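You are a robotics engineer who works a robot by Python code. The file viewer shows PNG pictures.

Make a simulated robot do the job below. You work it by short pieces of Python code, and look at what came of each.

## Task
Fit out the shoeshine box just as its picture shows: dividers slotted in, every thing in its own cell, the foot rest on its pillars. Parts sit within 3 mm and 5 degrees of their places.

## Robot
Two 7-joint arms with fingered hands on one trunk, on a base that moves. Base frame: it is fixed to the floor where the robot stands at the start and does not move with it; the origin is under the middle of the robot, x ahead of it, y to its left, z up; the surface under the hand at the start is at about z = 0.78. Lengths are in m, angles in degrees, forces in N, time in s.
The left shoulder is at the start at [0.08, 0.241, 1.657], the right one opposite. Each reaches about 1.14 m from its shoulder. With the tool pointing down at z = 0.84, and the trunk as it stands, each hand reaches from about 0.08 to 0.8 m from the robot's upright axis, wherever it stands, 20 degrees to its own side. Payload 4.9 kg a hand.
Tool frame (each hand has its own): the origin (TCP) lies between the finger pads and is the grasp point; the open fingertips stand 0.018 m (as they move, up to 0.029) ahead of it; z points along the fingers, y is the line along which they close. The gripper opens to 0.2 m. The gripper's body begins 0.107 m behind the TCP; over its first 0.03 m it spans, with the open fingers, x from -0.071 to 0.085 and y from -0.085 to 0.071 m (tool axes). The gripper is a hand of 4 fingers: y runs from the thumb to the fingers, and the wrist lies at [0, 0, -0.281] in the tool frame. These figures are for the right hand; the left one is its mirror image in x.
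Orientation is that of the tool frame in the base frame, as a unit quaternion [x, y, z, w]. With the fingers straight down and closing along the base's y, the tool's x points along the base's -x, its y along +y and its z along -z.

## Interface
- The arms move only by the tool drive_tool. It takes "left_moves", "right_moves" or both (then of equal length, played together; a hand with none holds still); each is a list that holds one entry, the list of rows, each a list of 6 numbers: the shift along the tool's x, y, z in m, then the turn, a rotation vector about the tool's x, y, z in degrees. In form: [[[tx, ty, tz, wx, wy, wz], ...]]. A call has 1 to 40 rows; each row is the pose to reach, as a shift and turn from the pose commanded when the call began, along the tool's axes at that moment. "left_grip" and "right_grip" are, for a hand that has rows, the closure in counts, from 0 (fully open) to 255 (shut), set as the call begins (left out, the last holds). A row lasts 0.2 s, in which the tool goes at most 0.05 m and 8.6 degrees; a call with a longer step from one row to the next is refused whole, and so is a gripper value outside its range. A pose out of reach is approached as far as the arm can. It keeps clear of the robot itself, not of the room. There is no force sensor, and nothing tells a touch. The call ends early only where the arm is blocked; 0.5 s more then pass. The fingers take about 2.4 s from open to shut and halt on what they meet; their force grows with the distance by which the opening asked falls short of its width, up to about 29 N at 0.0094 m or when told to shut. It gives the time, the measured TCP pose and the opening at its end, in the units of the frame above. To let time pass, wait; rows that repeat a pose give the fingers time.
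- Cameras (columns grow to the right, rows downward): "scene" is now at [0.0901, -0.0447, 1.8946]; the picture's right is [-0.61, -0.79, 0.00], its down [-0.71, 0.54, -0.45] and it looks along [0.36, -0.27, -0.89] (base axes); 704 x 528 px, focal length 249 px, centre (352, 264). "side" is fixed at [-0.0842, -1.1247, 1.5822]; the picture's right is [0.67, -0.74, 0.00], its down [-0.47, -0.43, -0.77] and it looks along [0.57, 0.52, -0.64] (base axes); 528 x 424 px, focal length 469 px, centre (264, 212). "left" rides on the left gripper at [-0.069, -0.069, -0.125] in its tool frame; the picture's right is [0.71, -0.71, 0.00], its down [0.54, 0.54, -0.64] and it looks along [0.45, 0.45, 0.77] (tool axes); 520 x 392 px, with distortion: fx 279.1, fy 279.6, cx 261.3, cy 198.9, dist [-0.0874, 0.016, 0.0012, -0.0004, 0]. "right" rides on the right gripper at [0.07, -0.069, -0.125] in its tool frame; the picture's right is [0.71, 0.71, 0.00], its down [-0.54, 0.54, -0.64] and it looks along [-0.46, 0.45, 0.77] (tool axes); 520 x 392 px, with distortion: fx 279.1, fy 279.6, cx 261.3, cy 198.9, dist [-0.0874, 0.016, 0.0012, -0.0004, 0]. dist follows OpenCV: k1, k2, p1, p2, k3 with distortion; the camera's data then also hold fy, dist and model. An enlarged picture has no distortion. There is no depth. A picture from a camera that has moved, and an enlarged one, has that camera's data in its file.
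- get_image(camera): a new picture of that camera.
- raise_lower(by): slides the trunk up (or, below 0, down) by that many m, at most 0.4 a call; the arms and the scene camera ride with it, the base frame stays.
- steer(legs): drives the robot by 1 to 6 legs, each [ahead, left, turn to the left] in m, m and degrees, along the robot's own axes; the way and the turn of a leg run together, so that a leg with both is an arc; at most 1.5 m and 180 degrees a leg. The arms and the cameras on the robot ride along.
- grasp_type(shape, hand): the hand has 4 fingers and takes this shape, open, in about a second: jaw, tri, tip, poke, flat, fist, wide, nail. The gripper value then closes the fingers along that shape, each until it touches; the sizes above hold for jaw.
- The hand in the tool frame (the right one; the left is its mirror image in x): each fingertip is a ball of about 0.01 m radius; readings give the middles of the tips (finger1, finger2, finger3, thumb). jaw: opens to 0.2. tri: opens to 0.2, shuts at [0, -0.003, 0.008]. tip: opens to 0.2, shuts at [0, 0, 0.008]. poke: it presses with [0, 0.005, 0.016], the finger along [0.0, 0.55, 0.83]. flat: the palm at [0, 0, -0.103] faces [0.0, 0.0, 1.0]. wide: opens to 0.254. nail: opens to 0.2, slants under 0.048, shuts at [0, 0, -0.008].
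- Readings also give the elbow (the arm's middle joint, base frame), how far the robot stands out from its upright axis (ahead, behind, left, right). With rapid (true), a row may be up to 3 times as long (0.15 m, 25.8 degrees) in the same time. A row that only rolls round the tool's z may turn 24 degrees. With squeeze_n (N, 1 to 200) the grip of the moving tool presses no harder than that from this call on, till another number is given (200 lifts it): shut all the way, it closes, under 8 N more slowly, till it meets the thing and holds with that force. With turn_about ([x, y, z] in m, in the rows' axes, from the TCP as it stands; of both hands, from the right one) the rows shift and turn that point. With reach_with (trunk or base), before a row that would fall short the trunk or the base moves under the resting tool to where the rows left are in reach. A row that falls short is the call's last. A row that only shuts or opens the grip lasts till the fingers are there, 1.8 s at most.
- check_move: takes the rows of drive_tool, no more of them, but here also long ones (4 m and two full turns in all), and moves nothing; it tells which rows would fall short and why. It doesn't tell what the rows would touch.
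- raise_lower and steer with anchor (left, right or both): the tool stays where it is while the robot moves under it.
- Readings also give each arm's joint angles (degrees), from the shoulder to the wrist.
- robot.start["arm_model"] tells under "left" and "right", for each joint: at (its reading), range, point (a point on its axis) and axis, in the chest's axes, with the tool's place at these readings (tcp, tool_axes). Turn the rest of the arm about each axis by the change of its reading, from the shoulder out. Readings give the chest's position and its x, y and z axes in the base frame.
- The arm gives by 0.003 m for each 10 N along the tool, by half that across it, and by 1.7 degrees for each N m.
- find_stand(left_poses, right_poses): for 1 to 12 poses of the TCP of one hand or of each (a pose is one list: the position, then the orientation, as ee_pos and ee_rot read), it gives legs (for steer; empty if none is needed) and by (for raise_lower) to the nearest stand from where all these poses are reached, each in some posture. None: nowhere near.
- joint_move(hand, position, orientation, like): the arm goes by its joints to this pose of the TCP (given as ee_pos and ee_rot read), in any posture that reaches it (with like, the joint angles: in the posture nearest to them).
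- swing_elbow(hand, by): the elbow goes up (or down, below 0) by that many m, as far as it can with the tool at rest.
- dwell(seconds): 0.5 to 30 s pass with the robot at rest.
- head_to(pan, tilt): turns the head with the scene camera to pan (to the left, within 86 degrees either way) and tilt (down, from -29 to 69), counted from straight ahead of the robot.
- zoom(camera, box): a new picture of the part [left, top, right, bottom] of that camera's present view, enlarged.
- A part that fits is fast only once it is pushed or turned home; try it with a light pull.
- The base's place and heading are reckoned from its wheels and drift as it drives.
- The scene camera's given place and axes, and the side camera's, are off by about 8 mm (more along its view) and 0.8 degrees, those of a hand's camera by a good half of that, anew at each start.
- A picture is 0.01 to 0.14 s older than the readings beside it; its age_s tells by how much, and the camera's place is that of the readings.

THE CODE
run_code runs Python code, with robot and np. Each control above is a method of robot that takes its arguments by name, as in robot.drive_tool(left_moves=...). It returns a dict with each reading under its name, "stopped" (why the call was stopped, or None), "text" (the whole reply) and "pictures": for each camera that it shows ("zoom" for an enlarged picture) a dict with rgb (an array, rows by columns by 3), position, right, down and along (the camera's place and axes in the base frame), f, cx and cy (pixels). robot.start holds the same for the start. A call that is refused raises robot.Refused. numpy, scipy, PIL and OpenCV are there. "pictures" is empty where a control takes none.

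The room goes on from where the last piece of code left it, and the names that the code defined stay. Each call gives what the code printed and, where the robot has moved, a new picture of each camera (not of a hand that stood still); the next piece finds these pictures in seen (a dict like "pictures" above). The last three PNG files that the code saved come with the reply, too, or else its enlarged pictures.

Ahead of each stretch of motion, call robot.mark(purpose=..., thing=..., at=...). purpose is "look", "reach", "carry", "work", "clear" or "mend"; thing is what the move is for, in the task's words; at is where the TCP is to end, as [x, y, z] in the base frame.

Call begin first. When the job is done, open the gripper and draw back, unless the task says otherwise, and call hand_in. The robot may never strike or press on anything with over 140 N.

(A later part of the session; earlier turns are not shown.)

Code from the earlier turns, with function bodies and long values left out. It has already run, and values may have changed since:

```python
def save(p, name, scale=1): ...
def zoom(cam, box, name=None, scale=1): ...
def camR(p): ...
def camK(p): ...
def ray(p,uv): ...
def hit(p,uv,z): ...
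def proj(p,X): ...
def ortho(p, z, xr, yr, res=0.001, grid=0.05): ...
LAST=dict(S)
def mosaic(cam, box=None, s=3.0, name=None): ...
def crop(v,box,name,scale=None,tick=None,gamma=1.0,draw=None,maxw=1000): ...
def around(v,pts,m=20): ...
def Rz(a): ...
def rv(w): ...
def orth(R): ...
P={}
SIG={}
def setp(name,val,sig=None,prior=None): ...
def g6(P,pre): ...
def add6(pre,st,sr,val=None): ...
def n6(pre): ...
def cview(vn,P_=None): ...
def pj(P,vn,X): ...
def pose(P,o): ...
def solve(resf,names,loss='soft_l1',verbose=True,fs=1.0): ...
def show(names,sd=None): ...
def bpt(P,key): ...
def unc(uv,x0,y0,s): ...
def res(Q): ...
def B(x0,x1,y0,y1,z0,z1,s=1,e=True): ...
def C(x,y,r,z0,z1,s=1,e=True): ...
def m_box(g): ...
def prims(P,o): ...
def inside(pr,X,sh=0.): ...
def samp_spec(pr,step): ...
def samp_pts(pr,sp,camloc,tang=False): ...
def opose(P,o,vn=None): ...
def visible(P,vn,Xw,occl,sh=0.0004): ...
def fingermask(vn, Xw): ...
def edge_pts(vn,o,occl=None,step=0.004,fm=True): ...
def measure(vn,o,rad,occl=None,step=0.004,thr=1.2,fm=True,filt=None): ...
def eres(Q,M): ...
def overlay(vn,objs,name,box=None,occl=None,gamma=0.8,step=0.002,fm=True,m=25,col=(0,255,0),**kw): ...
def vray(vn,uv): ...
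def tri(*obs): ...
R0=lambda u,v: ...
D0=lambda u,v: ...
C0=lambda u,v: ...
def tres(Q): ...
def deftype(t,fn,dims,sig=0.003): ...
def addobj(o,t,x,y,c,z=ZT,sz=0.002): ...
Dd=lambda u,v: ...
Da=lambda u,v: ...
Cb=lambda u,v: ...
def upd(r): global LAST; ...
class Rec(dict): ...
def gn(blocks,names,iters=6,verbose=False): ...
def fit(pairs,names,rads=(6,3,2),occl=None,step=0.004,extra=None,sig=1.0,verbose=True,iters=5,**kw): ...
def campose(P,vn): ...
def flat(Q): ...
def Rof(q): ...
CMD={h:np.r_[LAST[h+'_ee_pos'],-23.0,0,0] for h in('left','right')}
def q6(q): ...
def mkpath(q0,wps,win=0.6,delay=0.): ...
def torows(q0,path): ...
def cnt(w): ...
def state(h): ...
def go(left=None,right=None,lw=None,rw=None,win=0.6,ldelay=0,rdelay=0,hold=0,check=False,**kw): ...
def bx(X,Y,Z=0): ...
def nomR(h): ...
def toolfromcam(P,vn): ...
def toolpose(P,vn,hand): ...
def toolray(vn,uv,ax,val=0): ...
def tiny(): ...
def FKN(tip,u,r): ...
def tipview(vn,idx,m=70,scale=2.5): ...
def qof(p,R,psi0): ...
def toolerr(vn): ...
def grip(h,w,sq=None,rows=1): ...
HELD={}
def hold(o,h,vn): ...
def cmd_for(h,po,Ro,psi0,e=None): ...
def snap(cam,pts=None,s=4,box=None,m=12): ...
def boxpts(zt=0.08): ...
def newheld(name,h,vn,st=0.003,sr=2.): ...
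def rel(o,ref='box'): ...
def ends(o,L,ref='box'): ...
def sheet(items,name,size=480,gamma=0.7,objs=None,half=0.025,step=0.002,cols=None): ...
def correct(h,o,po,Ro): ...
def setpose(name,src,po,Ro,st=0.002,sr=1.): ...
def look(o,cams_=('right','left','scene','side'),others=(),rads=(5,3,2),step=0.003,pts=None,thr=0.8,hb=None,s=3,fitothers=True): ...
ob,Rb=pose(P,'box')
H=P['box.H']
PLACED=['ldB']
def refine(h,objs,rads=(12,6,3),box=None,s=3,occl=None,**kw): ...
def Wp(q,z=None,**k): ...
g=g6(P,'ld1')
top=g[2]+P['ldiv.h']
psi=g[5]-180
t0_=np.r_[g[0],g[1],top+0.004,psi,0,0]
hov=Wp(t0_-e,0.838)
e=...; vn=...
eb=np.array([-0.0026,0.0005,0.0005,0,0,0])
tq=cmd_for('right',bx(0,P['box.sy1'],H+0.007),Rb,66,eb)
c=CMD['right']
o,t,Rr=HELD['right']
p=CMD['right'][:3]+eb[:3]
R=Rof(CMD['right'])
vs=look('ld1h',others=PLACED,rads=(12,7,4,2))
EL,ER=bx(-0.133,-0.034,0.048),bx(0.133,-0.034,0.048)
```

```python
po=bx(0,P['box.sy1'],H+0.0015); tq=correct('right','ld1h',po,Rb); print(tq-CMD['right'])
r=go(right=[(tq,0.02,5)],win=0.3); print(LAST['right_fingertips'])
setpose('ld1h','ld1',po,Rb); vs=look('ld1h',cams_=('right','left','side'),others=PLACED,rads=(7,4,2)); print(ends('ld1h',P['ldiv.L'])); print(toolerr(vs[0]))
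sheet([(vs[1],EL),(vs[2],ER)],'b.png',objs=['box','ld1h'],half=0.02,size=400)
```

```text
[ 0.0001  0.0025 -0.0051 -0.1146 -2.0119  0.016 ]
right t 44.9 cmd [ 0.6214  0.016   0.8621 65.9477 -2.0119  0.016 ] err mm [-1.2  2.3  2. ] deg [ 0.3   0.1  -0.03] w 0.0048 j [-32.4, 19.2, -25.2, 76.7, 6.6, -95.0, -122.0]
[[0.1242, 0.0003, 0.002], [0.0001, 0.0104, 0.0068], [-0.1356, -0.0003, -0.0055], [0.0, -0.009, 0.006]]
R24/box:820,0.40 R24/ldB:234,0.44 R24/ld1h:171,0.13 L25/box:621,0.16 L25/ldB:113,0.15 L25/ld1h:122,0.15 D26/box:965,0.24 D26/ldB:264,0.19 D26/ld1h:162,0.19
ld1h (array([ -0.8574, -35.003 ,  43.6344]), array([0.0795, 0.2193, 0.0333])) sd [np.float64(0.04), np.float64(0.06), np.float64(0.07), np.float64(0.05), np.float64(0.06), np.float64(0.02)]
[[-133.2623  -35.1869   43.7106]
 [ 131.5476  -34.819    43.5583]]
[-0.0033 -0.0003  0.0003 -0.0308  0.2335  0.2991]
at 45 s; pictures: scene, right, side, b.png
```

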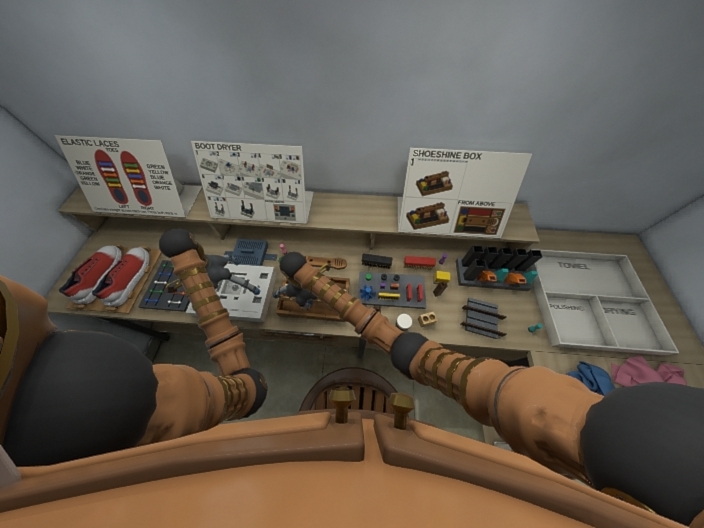

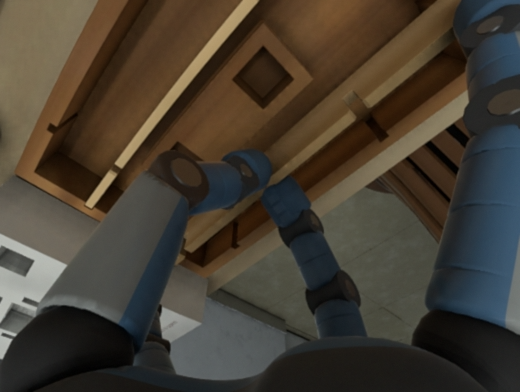

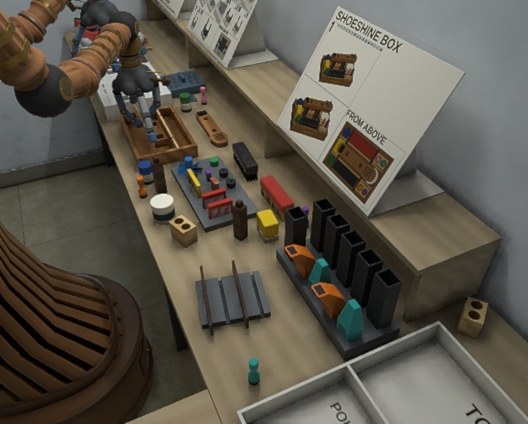

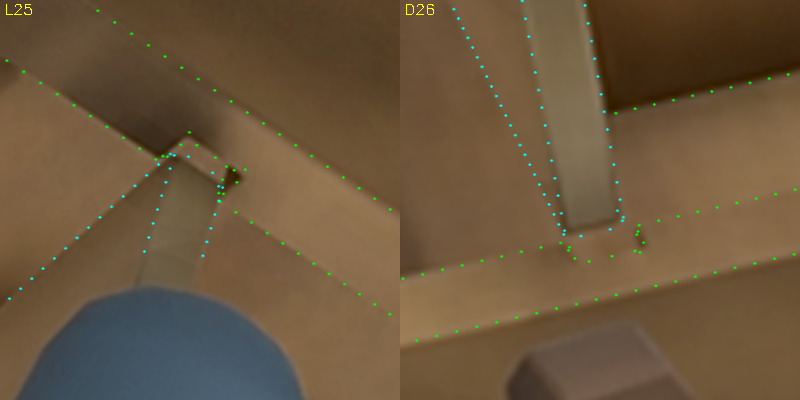

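```python
p1=bx(0,P['box.sy1'],H+0.0015); t1=correct('right','ld1h',p1,Rb); t1[4:]=CMD['right'][4:]
t2=t1.copy(); t2[2]-=0.007; print(t1-CMD['right'])
r=go(right=[(t1,0.004,10),(t2,0.012)],win=0.2); print(LAST['right_fingertips'])
setpose('ld1h','ld1',p1-[0,0,0.006],Rb); vs=look('ld1h',cams_=('right','left','side'),others=PLACED,rads=(9,5,2)); en=ends('ld1h',P['ldiv.L']); print(en); print(toolerr(vs[0]))
sheet([(vs[1],EL),(vs[2],ER)],'b.png',objs=['box','ld1h'],half=0.02,size=400)
```

```text
[ 0.0008 -0.0013 -0.0006 -0.0758  0.      0.    ]
right t 46.4 cmd [ 0.6222  0.0147  0.8545 65.8719 -2.0119  0.016 ] err mm [-1.3  1.9  1.9] deg [0.3  0.1  0.04] w 0.0048 j [-32.4, 19.3, -25.2, 75.5, 6.7, -94.1, -122.2]
[[0.1242, 0.0003, 0.002], [0.0001, 0.0104, 0.0068], [-0.1356, -0.0003, -0.0055], [0.0, -0.009, 0.006]]
R27/box:782,0.38 R27/ldB:231,0.32 R27/ld1h:149,0.10 L28/box:621,0.15 L28/ldB:114,0.15 L28/ld1h:119,0.19 D29/box:946,0.23 D29/ldB:249,0.17 D29/ld1h:155,0.27
ld1h (array([  0.7212, -33.5248,  36.9666]), array([-0.0071, -0.1376, -0.0044])) sd [np.float64(0.05), np.float64(0.09), np.float64(0.07), np.float64(0.05), np.float64(0.06), np.float64(0.02)]
[[-131.6839  -33.5084   36.9565]
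 [ 133.1263  -33.5413   36.9768]]
[-0.0027 -0.      0.0012  0.0186  0.193   0.3466]
at 46 s; pictures: scene, right, side, b.png
```

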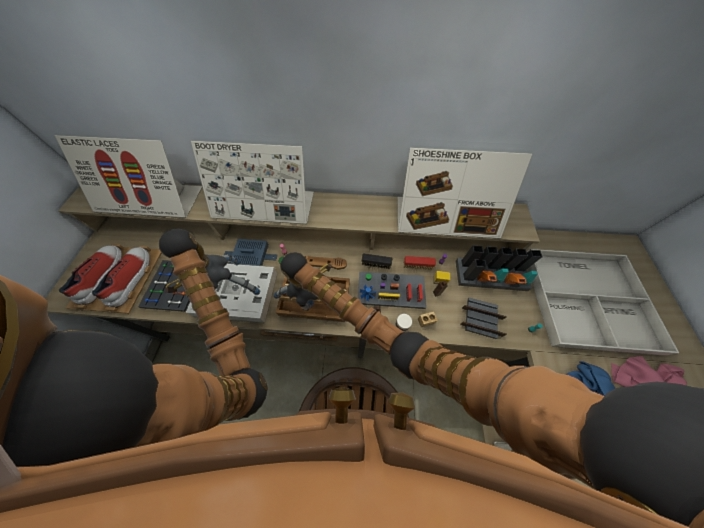

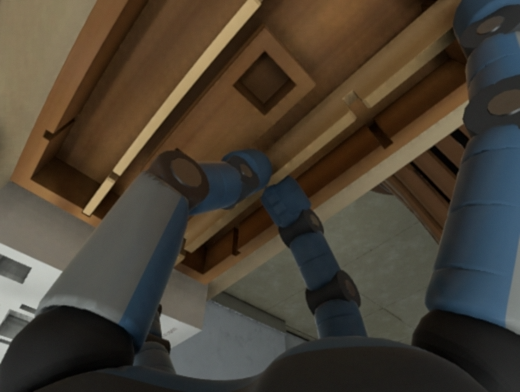

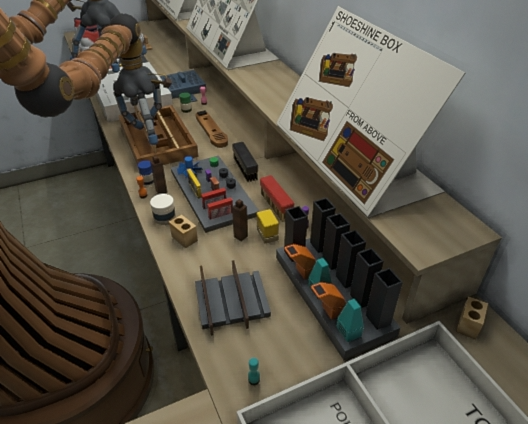

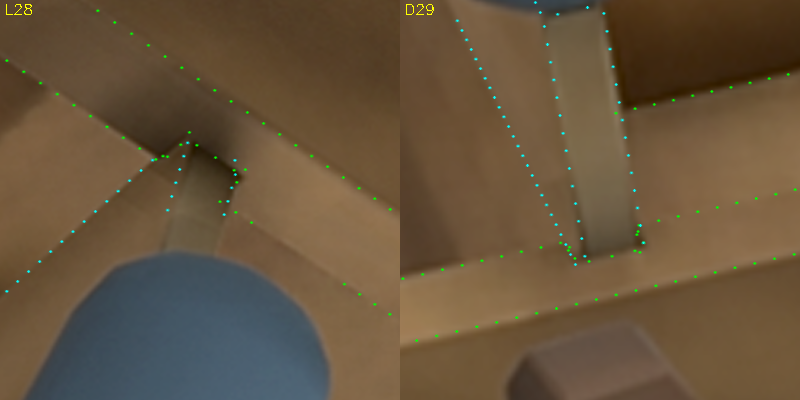

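```python
t=CMD['right'].copy(); t[2]-=0.021
r=go(right=[(t,0.03)],win=0.3)
grip('right',0.014)
setpose('ldF','ld2',bx(0,P['box.sy1'],P['box.fl']),Rb,0.004); vs=look('ldF',cams_=('right','left'),others=PLACED,rads=(7,4,2)); en=ends('ldF',P['ldiv.L']); print(en)
if en[:,2].max()<10:
    PLACED.append('ldF')
    g=g6(P,'sd2'); top=g[2]+P['sdiv.h']; psi=g[5]
    robot.mark(purpose='reach',thing='short divider',at=[float(g[0]),float(g[1]),0.819])
    t0_=np.r_[g[0],g[1],top+0.001,psi,0,0]; e=np.array([-0.0012,0.0006,0.0006,0,0,0])
    c=CMD['right']; hov=Wp(t0_-e,0.838)
    r=go(right=[(Wp(c,0.87),0.12),(np.r_[0.60,-0.03,0.945,58,0,0],0.2),(np.r_[0.385,-0.60,0.945,psi+10,0,0],0.22),(Wp(hov,0.90),0.15),(hov,0.1)],rw=0.014)
    vn,e=refine('right',['sd1','sd2'],occl=['sd1','sd2','rack']); e[4:]=0
    tq=t0_-e; tq[2]-=0.0005; print(tq-hov)
    if np.abs((tq-hov)[:2]).max()<0.003:
        r=go(right=[(tq,0.04)],win=0.3)
        vn,e=refine('right',['sd1','sd2'],occl=['sd1','sd2','rack'],rads=(8,4,2))
        p,R=toolfromcam(P,vn); print('tool in divider frame',(p-g[:3])@Rz(g[5])*1000)
tiny()
```

```text
right t 47.6 cmd [ 0.6222  0.0147  0.8335 65.8719 -2.0119  0.016 ] err mm [-1.6  2.3  0.4] deg [0.3  0.1  0.04] w 0.0048 j [-32.7, 19.6, -25.4, 72.1, 6.8, -90.9, -122.1]
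grip t 48.9 0.0146 [[0.1235, -0.0005, 0.0022], [-0.0004, 0.0145, 0.0069], [-0.1356, -0.0003, -0.0055], [-0.0003, -0.0146, 0.0073]]
R30/box:720,0.40 R30/ldB:208,0.10 R30/ldF:167,0.09 L31/box:651,0.15 L31/ldB:114,0.12 L31/ldF:138,0.08
ldF (array([  0.0711, -33.8196,   8.4112]), array([-0.032 , -0.013 ,  0.0302])) sd [np.float64(0.05), np.float64(0.06), np.float64(0.07), np.float64(0.07), np.float64(0.08), np.float64(0.03)]
[[-132.334   -33.7455    8.4809]
 [ 132.4762  -33.8936    8.3415]]
right t 56.6 cmd [   0.3673   -0.6466    0.838  -124.8854    0.        0.    ] err mm [-0.6  1.2  0.1] deg [0.2  0.36 0.32] w 0.0135 j [15.9, 3.2, 17.5, 92.3, -1.1, -95.5, -21.8]
R32/sd1:98,0.98 R32/sd2:84,0.23
R32 tool err [-0.94  0.78 -0.19  0.32 -0.03  0.22] v [ 1.24 -0.84 -0.67 -0.08 -0.1   0.01]
[-0.0003 -0.0002 -0.0198 -0.3215  0.      0.    ]
right t 57.7 cmd [   0.367    -0.6467    0.8182 -125.2069    0.        0.    ] err mm [0.7 1.4 1.2] deg [0.3  0.41 0.23] w 0.0135 j [16.0, 3.3, 17.5, 89.6, -1.1, -93.0, -21.4]
R33/sd1:69,0.69 R33/sd2:92,0.17
R33 tool err [-0.7   1.3   1.31  0.31  0.32  0.29] v [ 0.23 -1.17  0.14  0.09 -0.03  0.19]
tool in divider frame [-0.5691 -0.1013 35.0874]
at 58 s; pictures: scene, right, side, z.png
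```

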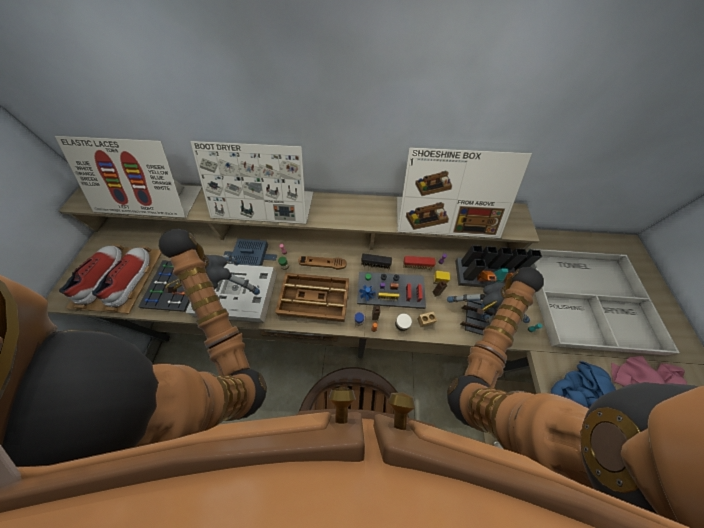

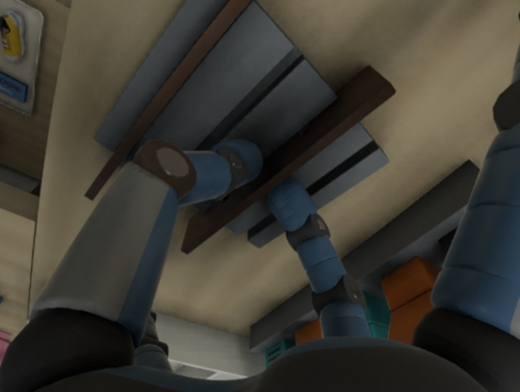

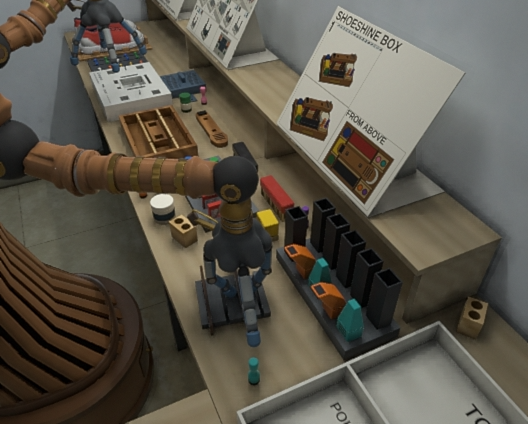

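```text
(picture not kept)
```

```python
print(LAST['right_fingertips'])
hold('sd2','right',vn)
grip('right',0.0012,200)
eb=np.array([-0.0028,0.0002,0.0005,0,0,0])
Rs=Rb@Rz(90)
tq=cmd_for('right',bx(P['box.sx1'],0,H+0.009),Rs,-24,eb); tq[4:]=0; print(tq)
robot.mark(purpose='carry',thing='short divider',at=[float(tq[0]),float(tq[1]),0.835])
c=CMD['right']
r=go(right=[(Wp(c,0.845),0.06),(Wp(c,0.92),0.2),(np.r_[0.39,-0.59,0.955,-115,0,0],0.2)])
print(LAST['right_fingertips'])
tiny()
```

```text
[[0.1461, 0.0007, -0.0122], [-0.0005, 0.0162, 0.0078], [-0.1465, 0.0006, -0.013], [0.0008, -0.0166, 0.0082]]
grip t 59.0 0.0033 [[0.1316, -0.0003, -0.0028], [0.0, 0.0102, 0.0066], [-0.1319, -0.0001, -0.0023], [-0.0003, -0.0082, 0.0069]]
[  0.6852   0.0761   0.867  -23.8695   0.       0.    ]
right t 61.2 cmd [   0.39    -0.59     0.955 -115.       0.       0.   ] err mm [-1.6  1.7  2.4] deg [-0.22  0.13  0.09] w 0.0035 j [12.3, 1.1, 13.8, 111.1, -0.4, -112.0, -24.3]
[[0.1167, -0.0006, 0.0059], [0.0, 0.0102, 0.0066], [-0.1155, -0.0005, 0.0073], [-0.0003, -0.0082, 0.0069]]
at 61 s; pictures: scene, right, side, z.png
```

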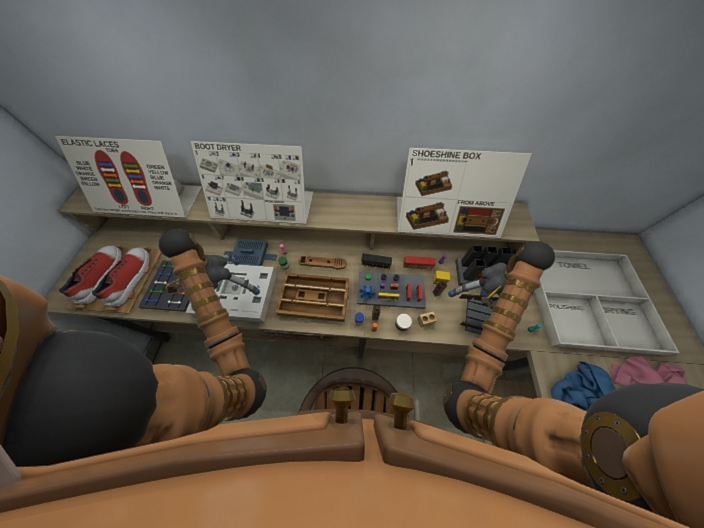

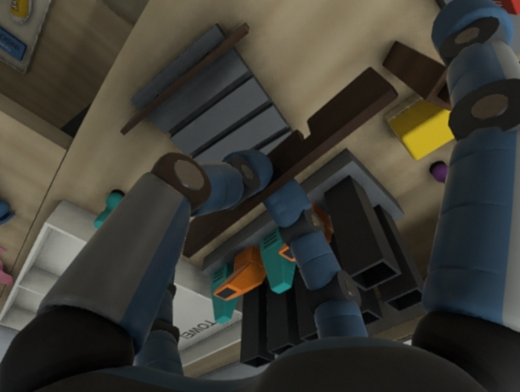

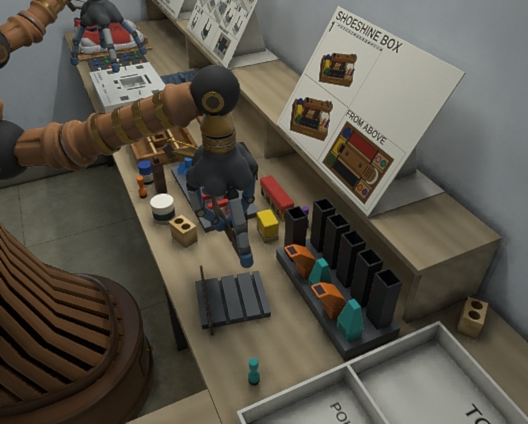

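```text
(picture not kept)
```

```python
r=go(right=[(np.r_[0.65,0.0,0.945,tq[3]-3,0,0],0.22),(Wp(tq,0.905),0.15),(tq,0.08)])
print(LAST['right_fingertips'])
o,t,Rr=HELD['right']; p=CMD['right'][:3]+eb[:3]; R=Rof(CMD['right']); setpose('sdh','sd2',p+R@t,R@Rr,0.003,2)
vs=look('sdh',others=PLACED,rads=(12,7,4,2)); print(ends('sdh',P['sdiv.L'])); print(toolerr(vs[0]))
EL,ER=bx(P['box.sx1'],-0.083,0.048),bx(P['box.sx1'],0.083,0.048)
sheet([(vs[1],EL),(vs[1],ER),(vs[0],EL)],'b.png',objs=['box','sdh'],half=0.03,size=400)
```

```text
right t 67.0 cmd [  0.6852   0.0761   0.867  -23.8695   0.       0.    ] err mm [-0.7  1.5  2.4] deg [0.05 0.22 0.22] w 0.0031 j [-38.0, 31.7, -25.5, 58.9, 13.2, -88.0, -29.6]
[[0.1158, -0.0004, 0.0064], [0.0, 0.0102, 0.0066], [-0.1155, -0.0005, 0.0073], [-0.0003, -0.0082, 0.0069]]
R34/box:592,0.31 R34/ldB:104,0.06 R34/ldF:150,0.26 R34/sdh:150,0.18 L35/box:596,0.20 L35/ldB:73,0.17 L35/ldF:171,0.18 L35/sdh:151,0.44 C36/box:286,0.22 C36/ldF:113,0.27 C36/sdh:103,0.18 D37/box:1107,0.22 D37/ldB:271,0.18 D37/ldF:262,0.18 D37/sdh:216,0.25
sdh (array([-83.8507,  -0.5963,  54.8517]), array([90.6349, -0.4377, -0.5705])) sd [np.float64(0.04), np.float64(0.05), np.float64(0.05), np.float64(0.09), np.float64(0.05), np.float64(0.03)]
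[[-82.9402 -83.0489  55.4906]
 [-84.7612  81.8563  54.2128]]
[-0.003  -0.0002  0.0012  0.1528  0.0686  0.2198]
at 67 s; pictures: scene, right, side, b.png
```

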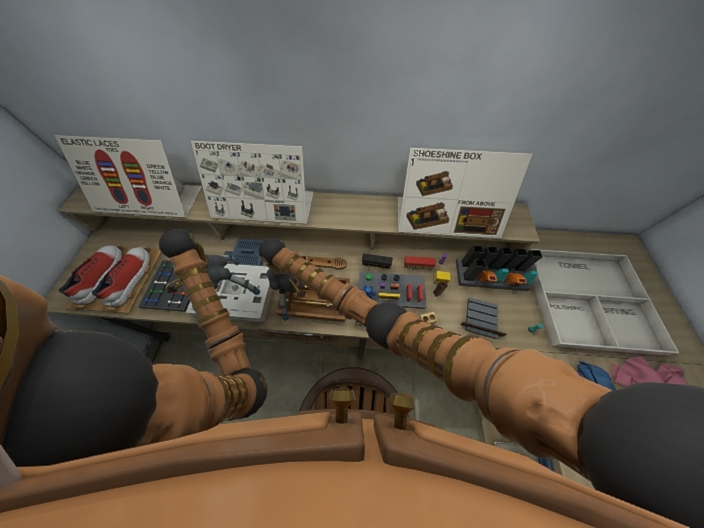

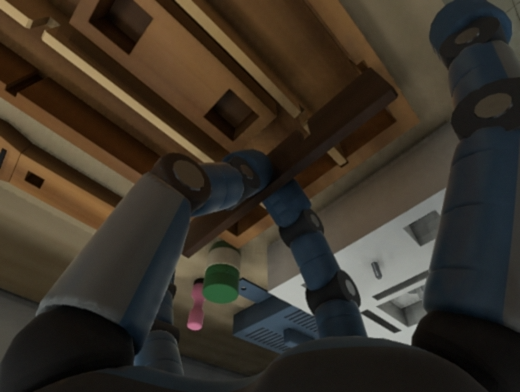

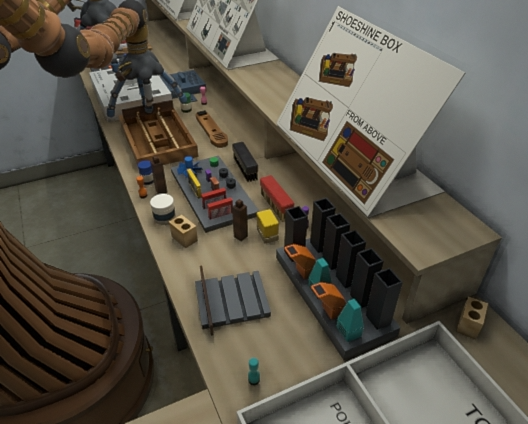

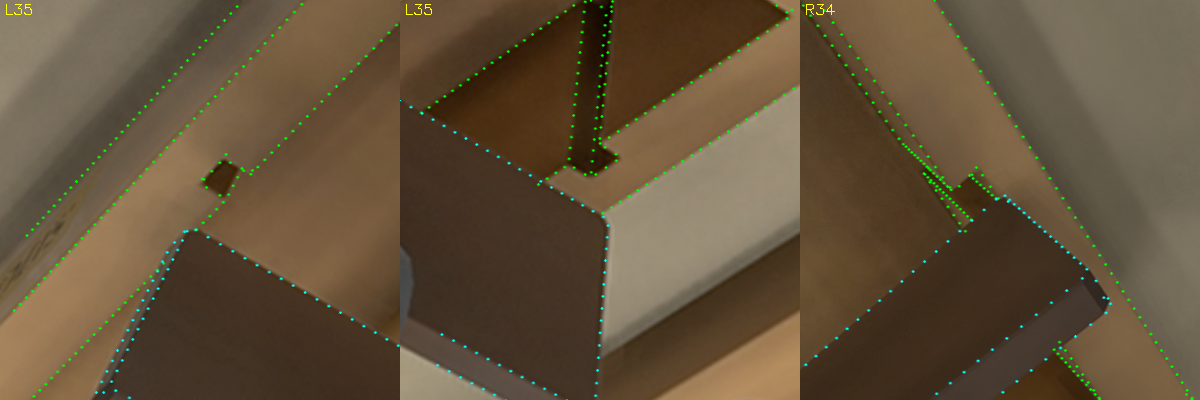

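```python
def settle(h,o,X,Y,Z,Ro,cams_,rot=True,v=0.03,rads=(7,4,2),**kw):
    po=bx(X,Y,Z); tq=correct(h,o,po,Ro); print('corr',((tq-CMD[h])*[1000,1000,1000,1,1,1]).round(2))
    go(**{h:[(tq,v,8)]},win=0.3); setpose(o,o,po,Ro); return look(o,cams_=cams_,others=PLACED,rads=rads,**kw)
def enter(h,o,X,Y,Z,Ro,depth,cams_,rads=(9,5,2),**kw):
    p,R=pose(P,o); p1=bx(X,Y,Z); yaw=np.degrees(np.arctan2(*(Ro@R.T)[1::-1,0])); c=CMD[h]
    t1=c.copy(); t1[:3]=p1+Rz(yaw)@(c[:3]-p); t1[3]+=yaw; t2=t1.copy(); t2[2]-=depth; print('corr',((t1-c)*[1000,1000,1000,1,1,1]).round(2))
    go(**{h:[(t1,0.005,10),(t2,0.014)]},win=0.2); setpose(o,o,p1-[0,0,depth-0.0008],Rz(yaw)@R); return look(o,cams_=cams_,others=PLACED,rads=rads,**kw)
vs=settle('right','sdh',-0.0839,0.0001,H+0.0015,Rs,('right','left','side')); print(ends('sdh',P['sdiv.L']))
sheet([(vs[1],EL),(vs[1],ER),(vs[0],EL)],'b.png',objs=['box','sdh'],half=0.02,size=330)
```

```text
corr [  0.32  -0.45 -11.73  -0.63   0.34  -0.63]
right t 68.1 cmd [  0.6855   0.0757   0.8552 -24.5043   0.3377  -0.6349] err mm [-1.8  3.3  2.3] deg [-0.05  0.34  0.27] w 0.0031 j [-38.3, 31.5, -25.5, 57.5, 13.0, -86.0, -29.2]
R38/box:586,0.31 R38/ldB:98,0.10 R38/ldF:150,0.28 R38/sdh:150,0.18 L39/box:512,0.22 L39/ldB:63,0.12 L39/ldF:173,0.17 L39/sdh:167,0.42 D40/box:1065,0.22 D40/ldB:260,0.17 D40/ldF:252,0.16 D40/sdh:216,0.46
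sdh (array([-84.9075,  -0.6787,  43.2663]), array([90.1587, -0.0852, -0.1537])) sd [np.float64(0.04), np.float64(0.05), np.float64(0.05), np.float64(0.09), np.float64(0.06), np.float64(0.04)]
[[-84.6792 -83.1384  43.3896]
 [-85.1358  81.781   43.143 ]]
at 68 s; pictures: scene, right, side, b.png
```

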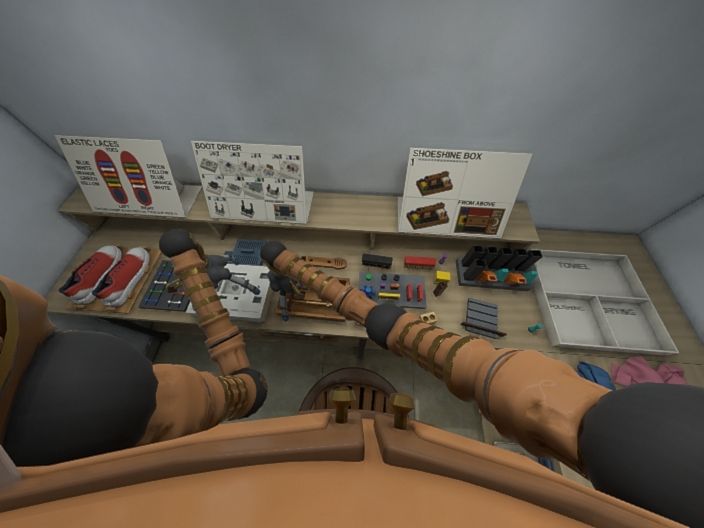

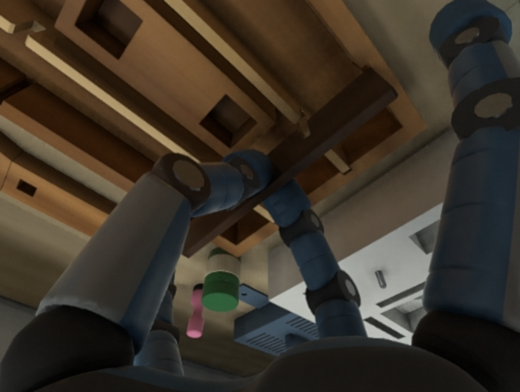

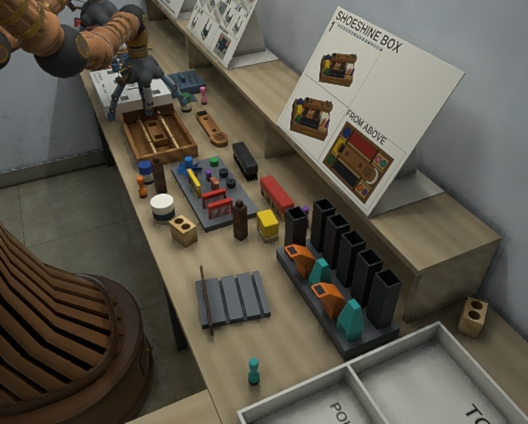

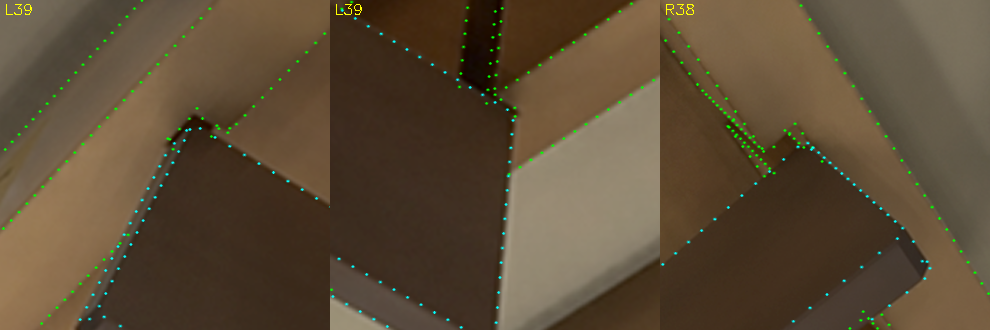

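```python
vs=enter('right','sdh',-0.0840,-0.0001,H+0.0012,Rs,0.007,('right','left')); en=ends('sdh',P['sdiv.L']); print(en)
sheet([(vs[1],EL),(vs[1],ER),(vs[0],EL)],'b.png',objs=['box','sdh'],half=0.02,size=330)
```

```text
corr [ 0.16 -1.07 -0.47 -0.16  0.    0.  ]
right t 69.4 cmd [  0.6857   0.0746   0.8478 -24.6632   0.3377  -0.6349] err mm [0.3 2.7 2.2] deg [-0.21  0.14  0.06] w 0.0031 j [-38.4, 31.5, -25.5, 56.5, 12.8, -84.8, -28.8]
R41/box:600,0.38 R41/ldB:95,0.82 R41/ldF:153,0.31 R41/sdh:111,0.47 L42/box:484,0.21 L42/ldB:47,0.66 L42/ldF:150,0.14 L42/sdh:109,0.87
sdh (array([-82.8921,  -0.71  ,  36.8642]), array([89.1247, -2.6187, -0.4236])) sd [np.float64(0.06), np.float64(0.07), np.float64(0.09), np.float64(0.12), np.float64(0.1), np.float64(0.08)]
[[-84.1657 -83.0746  40.622 ]
 [-81.6185  81.6546  33.1064]]
at 69 s; pictures: scene, right, side, b.png
```

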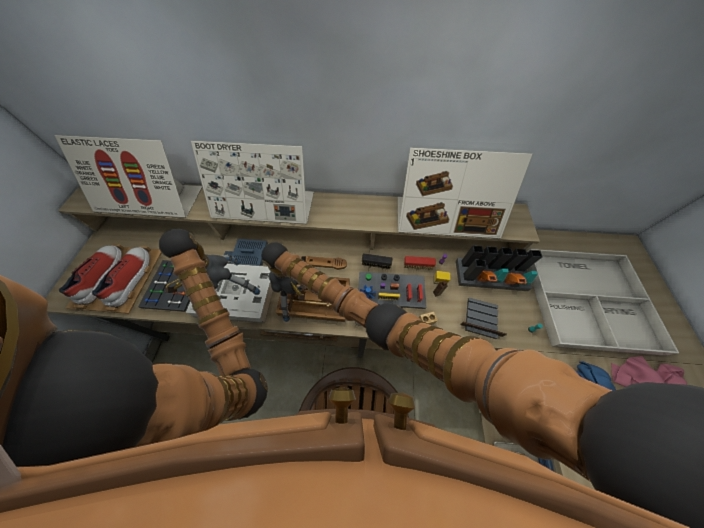

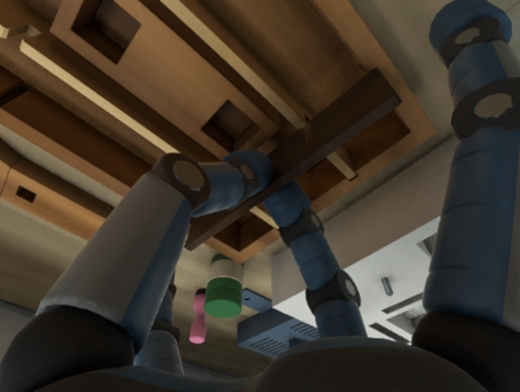

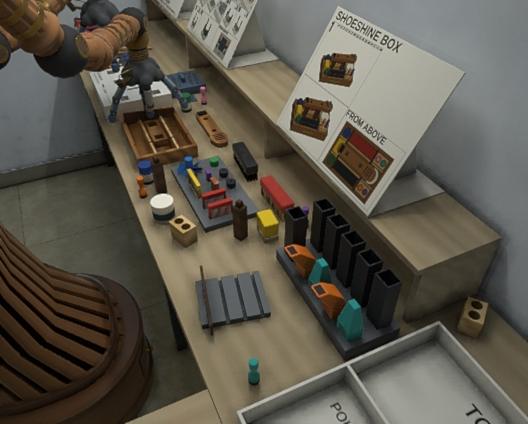

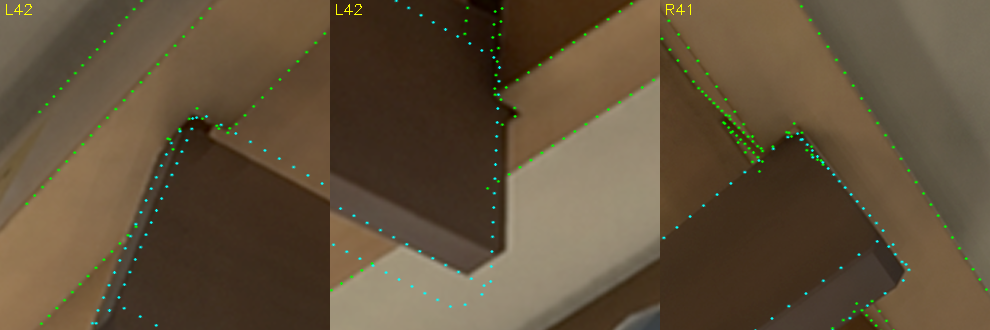

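```python
vd=snap('side',boxpts(),6,m=5); vc=snap('scene',boxpts(),6,m=5); vs=look.vs+[vd,vc]
setpose('sdh','sd2',bx(-0.084,-0.001,0.0355),Rb@rv([-4.2,0,0])@Rz(90),0.003,2)
fit([(v,'box') for v in vs[2:]],n6('v_'+vd)+n6('v_'+vc),rads=(5,3),verbose=False)
sd=fit([(v,ob) for v in vs for ob in look.occ],sum([n6('v_'+v) for v in vs],[])+n6('sdh'),rads=(12,7,4,2),occl=look.occ,step=0.003,thr=0.8); print(rel('sdh')); print(ends('sdh',P['sdiv.L']))
EL=bx(P['box.sx1'],-0.083,0.042); ER=bx(P['box.sx1'],0.083,0.042)
sheet([(vs[1],EL),(vs[1],ER),(vs[0],EL),(vd,EL),(vc,EL),(vd,ER)],'b.png',objs=['box','sdh'],half=0.015,size=380,cols=3,gamma=0.55)
```

```text
R41/box:601,0.35 R41/ldB:95,0.87 R41/ldF:153,0.30 R41/sdh:162,0.19 L42/box:481,0.21 L42/ldB:47,0.71 L42/ldF:152,0.15 L42/sdh:163,0.31 D43/box:1071,0.22 D43/ldB:250,0.39 D43/ldF:245,0.18 D43/sdh:200,0.27 C44/box:252,0.20 C44/ldF:85,0.24 C44/sdh:100,0.26
(array([-83.3079,  -1.4565,  36.0363]), array([90.1107, -4.702 , -0.1221]))
[[-83.1558 -83.6389  42.7962]
 [-83.4601  80.726   29.2765]]
at 69 s; pictures: b.png
```

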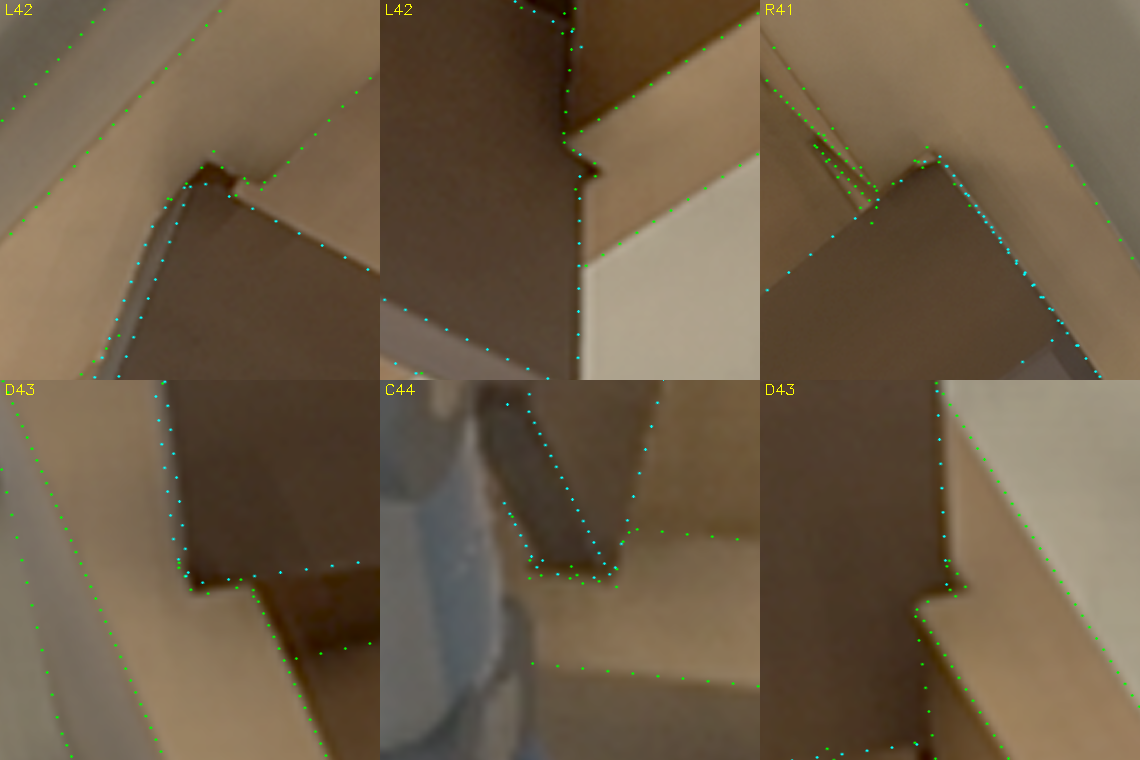

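```python
p,R=pose(P,'sdh'); c=CMD['right']
t1=c.copy(); t1[:3]+=Rb@[-0.0009,0.0007,0.0003]; t1[3]-=0.1
po=bx(-0.0841,-0.0002,0.035); t2=correct('right','sdh',po,Rs); print(t1-c,t2-c)
r=go(right=[(t1,0.003,5),(t2,0.01,6)],win=0.2)
setpose('sdh','sd2',po,Rs,0.003,2); vs=look('sdh',cams_=('right','left'),others=PLACED,rads=(14,8,4,2)); en=ends('sdh',P['sdiv.L']); print(en)
sheet([(vs[1],EL),(vs[1],ER),(vs[0],EL)],'b.png',objs=['box','sdh'],half=0.02,size=330,gamma=0.6)
```

```text
[ 0.001   0.0005  0.0003 -0.1     0.      0.    ] [-0.0008  0.0012 -0.0008 -0.0873 -1.7989 -4.347 ]
right t 71.1 cmd [  0.6848   0.0758   0.847  -24.7505  -1.4612  -4.9819] err mm [-1.7  1.2  1.8] deg [0.01 0.02 0.13] w 0.0032 j [-38.1, 29.1, -27.1, 60.3, 8.5, -83.6, -26.5]
R45/box:554,0.41 R45/ldB:90,0.82 R45/ldF:146,0.22 R45/sdh:141,0.20 L46/box:489,0.19 L46/ldB:53,0.80 L46/ldF:169,0.10 L46/sdh:159,0.38
sdh (array([-83.5734,   0.5241,  34.5113]), array([89.9975,  3.3084,  0.7345])) sd [np.float64(0.05), np.float64(0.06), np.float64(0.05), np.float64(0.09), np.float64(0.06), np.float64(0.03)]
[[-83.6074 -81.7985  29.7527]
 [-83.5393  82.8468  39.2699]]
at 71 s; pictures: scene, right, side, b.png
```

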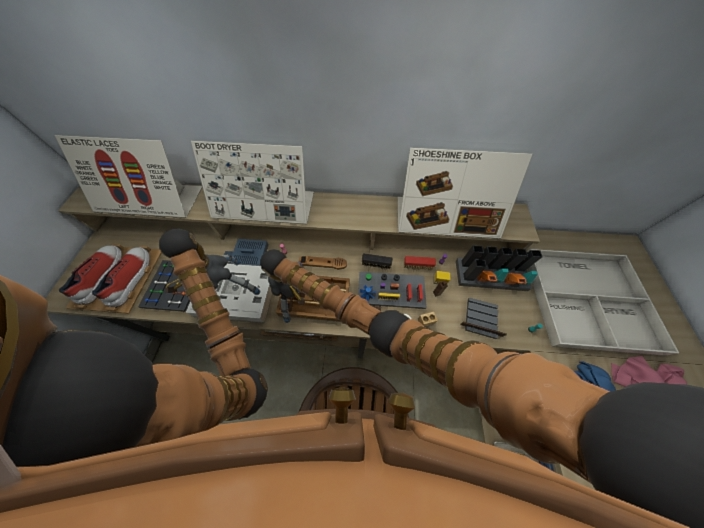

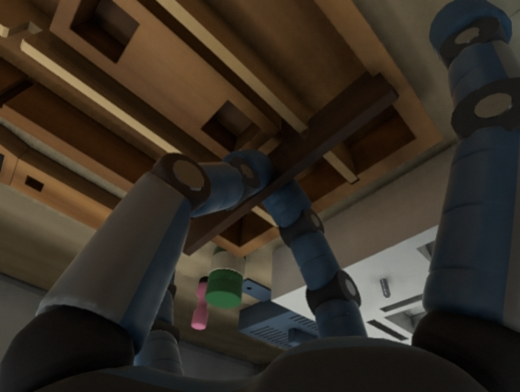

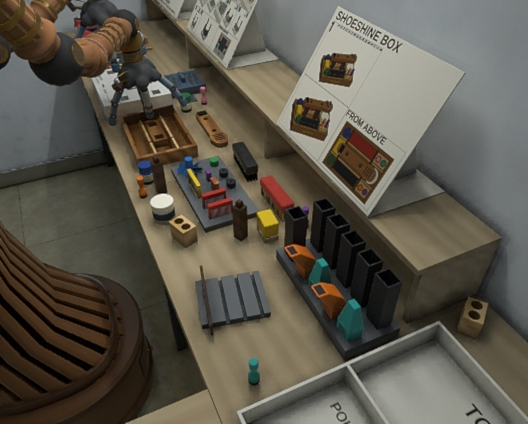

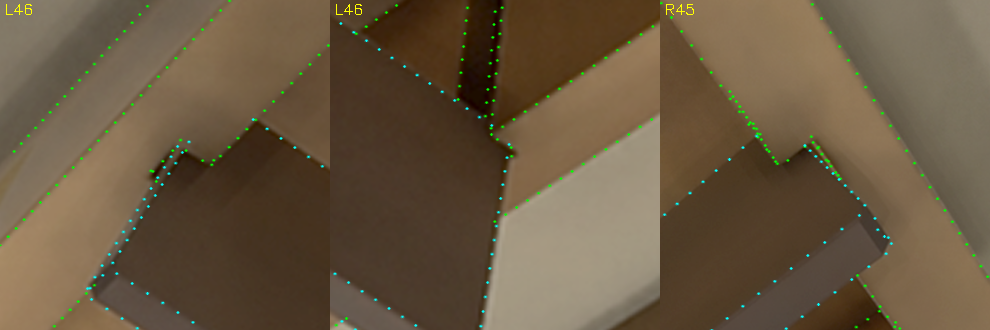

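```python
po=bx(-0.0839,0.0,0.0205); t2=correct('right','sdh',po,Rs); t1=t2.copy(); t1[2]+=0.008
r=go(right=[(t1,0.02,8),(t2,0.02)],win=0.3)
grip('right',0.014)
setpose('sdL','sd2',bx(-0.0839,0,P['box.fl']),Rs,0.004); vs=look('sdL',cams_=('right','left'),others=PLACED,rads=(9,5,2)); en=ends('sdL',P['sdiv.L']); print(en)
sheet([(vs[1],EL),(vs[1],ER),(vs[0],EL)],'b.png',objs=['box','sdL'],half=0.03,size=330,gamma=0.6)
```

```text
right t 72.5 cmd [  0.6863   0.0759   0.8328 -24.7351  -0.7943  -1.6593] err mm [-1.8  1.8  4.2] deg [0.11 0.17 0.14] w 0.0035 j [-39.1, 31.8, -25.9, 53.9, 11.9, -82.2, -28.2]
grip t 73.9 0.0156 [[0.1158, -0.0004, 0.0064], [0.0008, 0.0137, 0.0077], [-0.1155, -0.0005, 0.0073], [0.0004, -0.0144, 0.0051]]
R47/box:525,0.58 R47/ldB:114,0.39 R47/ldF:156,0.31 R47/sdL:112,0.15 L48/box:468,0.23 L48/ldB:43,0.21 L48/ldF:149,0.31 L48/sdL:110,0.21
sdL (array([-84.2522,   0.2345,   8.5479]), array([90.0803,  0.0686, -0.0021])) sd [np.float64(0.09), np.float64(0.06), np.float64(0.06), np.float64(0.1), np.float64(0.07), np.float64(0.03)]
[[-84.1367 -82.2254   8.4492]
 [-84.3677  82.6945   8.6467]]
at 74 s; pictures: scene, right, side, b.png
```

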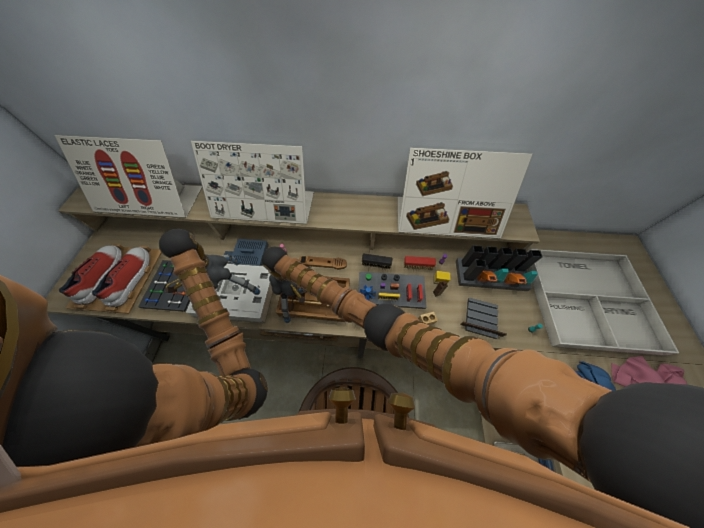

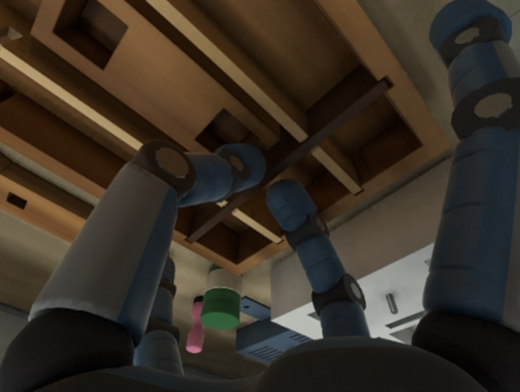

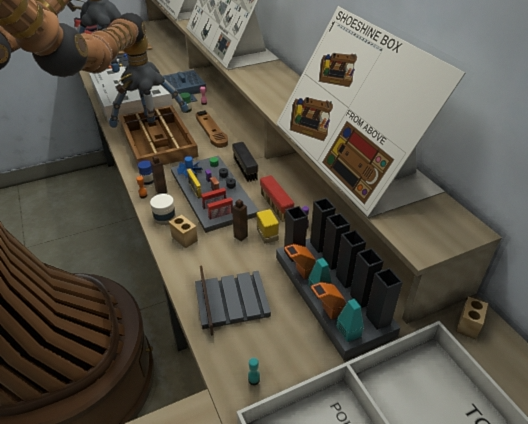

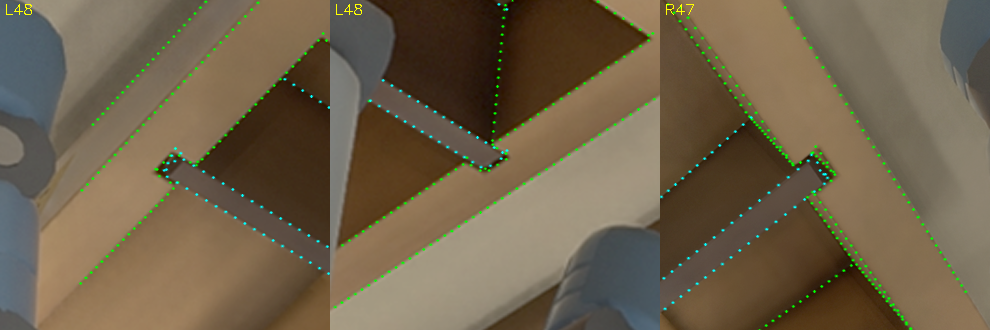

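```python
PLACED.append('sdL')
print(g6(P,'v_L48')*1000,g6(P,'v_L35')*1000)
g=g6(P,'sd1'); top=g[2]+P['sdiv.h']; psi=g[5]
robot.mark(purpose='reach',thing='second short divider',at=[float(g[0]),float(g[1]),0.820])
t0_=np.r_[g[0],g[1],top+0.003,psi,0,0]; e=np.array([-0.0009,0.001,0.001,0.2,0,0])
c=CMD['right']; hov=Wp(t0_-e,0.838)
r=go(right=[(Wp(c,0.875),0.12),(np.r_[0.64,-0.01,0.945,-30,0,0],0.2),(np.r_[0.335,-0.55,0.945,psi+6,0,0],0.22),(Wp(hov,0.90),0.15),(hov,0.1)],rw=0.014)
vn=snap('right',box=[60,0,480,270],s=3); SIG['sd1.x']=SIG['sd1.y']=0.002
sd=fit([(vn,'sd1')],n6('v_'+vn),rads=(12,6,3),occl=['sd1','rack']); e=toolerr(vn); print(e*1000); e[4:]=0
tq=t0_-e; tq[2]-=0.001; print(tq-hov)
if np.abs((tq-hov)[:2]).max()<0.003:
    r=go(right=[(tq,0.04)],win=0.3)
    vn,e=refine('right',['sd1'],occl=['sd1','rack'],rads=(8,4,2))
    p,R=toolfromcam(P,vn); print('tool in divider frame',(p-g[:3])@Rz(g[5])*1000)
    hold('sd1','right',vn)
    grip('right',0.0012,200)
    eb=np.array([-0.0025,0.0002,0.001,0,0,0])
    tq=cmd_for('right',bx(P['box.sx2'],0,H+0.004),Rs,-24,eb); tq[4:]=0; print(tq)
    robot.mark(purpose='carry',thing='second short divider',at=[float(tq[0]),float(tq[1]),0.837])
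    c=CMD['right']
    r=go(right=[(Wp(c,0.845),0.06),(Wp(c,0.925),0.2),(np.r_[0.335,-0.55,0.958,-115,0,0],0.2),(np.r_[0.60,-0.10,0.955,tq[3]-3,0,0],0.22),(Wp(tq,0.905),0.15),(tq,0.06)])
    o,t,Rr=HELD['right']; p=CMD['right'][:3]+eb[:3]; R=Rof(CMD['right']); setpose('sdh','sd2',p+R@t+[0,0,0.002],R@Rr,0.003,2)
    vs=look('sdh',others=PLACED,rads=(12,7,4,2)); print(ends('sdh',P['sdiv.L'])); print(toolerr(vs[0]))
    EL,ER=bx(P['box.sx2'],-0.083,0.045),bx(P['box.sx2'],0.083,0.045)
    sheet([(vs[3],EL),(vs[3],ER),(vs[0],EL),(vs[2],EL)],'b.png',objs=['box','sdh'],half=0.025,size=300,gamma=0.6)
```

```text
[   0.0142    0.1707    0.696    25.4001  -77.2546 -101.512 ] [   0.6001    0.1285    0.5075    1.76     -8.2685 -117.1025]
right t 80.6 cmd [   0.3079   -0.6057    0.838  -125.1131    0.        0.    ] err mm [0.9 0.4 1.1] deg [0.31 0.16 0.29] w 0.0139 j [15.3, -5.6, 19.0, 101.4, 2.0, -96.2, -22.0]
R49/sd1:89,0.29
[ -0.6249  -0.2031   1.188  164.1077 164.7914  27.1399]
[-0.0003  0.0012 -0.0196  0.0359  0.      0.    ]
right t 81.7 cmd [   0.3077   -0.6045    0.8184 -125.0773    0.        0.    ] err mm [-1.   0.5  1.8] deg [0.31 0.16 0.26] w 0.0139 j [15.3, -5.9, 18.8, 99.0, 2.0, -93.6, -21.9]
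R50/sd1:112,0.26
R50 tool err [-1.04  0.63  1.1   0.19  0.29  0.04] v [ 0.46 -0.27 -0.39 -0.02 -0.06  0.02]
tool in divider frame [-0.4478 -0.8226 34.9978]
grip t 83.0 0.0019 [[0.1345, 0.0001, -0.0042], [-0.0005, 0.0095, 0.0074], [-0.1325, -0.0004, -0.0043], [0.0002, -0.0089, 0.0067]]
[  0.625   -0.0596   0.8614 -23.8307   0.       0.    ]
right t 89.1 cmd [  0.625   -0.0596   0.8614 -23.8307   0.       0.    ] err mm [-0.5  2.7  2.5] deg [0.   0.   0.07] w 0.0019 j [-26.0, 14.6, -21.4, 82.3, 5.2, -95.7, -41.7]
R51/box:665,0.45 R51/ldB:79,0.47 R51/ldF:255,0.50 R51/sdL:86,0.53 R51/sdh:140,0.23 L52/box:696,0.25 L52/ldB:95,0.19 L52/ldF:182,0.51 L52/sdL:163,0.20 L52/sdh:17,0.53 C53/box:711,0.22 C53/ldB:108,0.33 C53/ldF:213,0.42 C53/sdL:167,0.18 C53/sdh:57,0.24 D54/box:795,0.33 D54/ldB:105,0.59 D54/ldF:211,0.41 D54/sdL:100,0.39 D54/sdh:217,0.28
sdh (array([64.1425,  0.0966, 47.7848]), array([89.7605, -0.0015, -0.5296])) sd [np.float64(0.05), np.float64(0.07), np.float64(0.07), np.float64(0.11), np.float64(0.08), np.float64(0.06)]
[[ 63.7978 -82.3628  47.7838]
 [ 64.4871  82.556   47.7859]]
[-0.0024  0.0011  0.0006 -0.058  -0.0152 -0.2402]
at 89 s; pictures: scene, right, side, b.png
```

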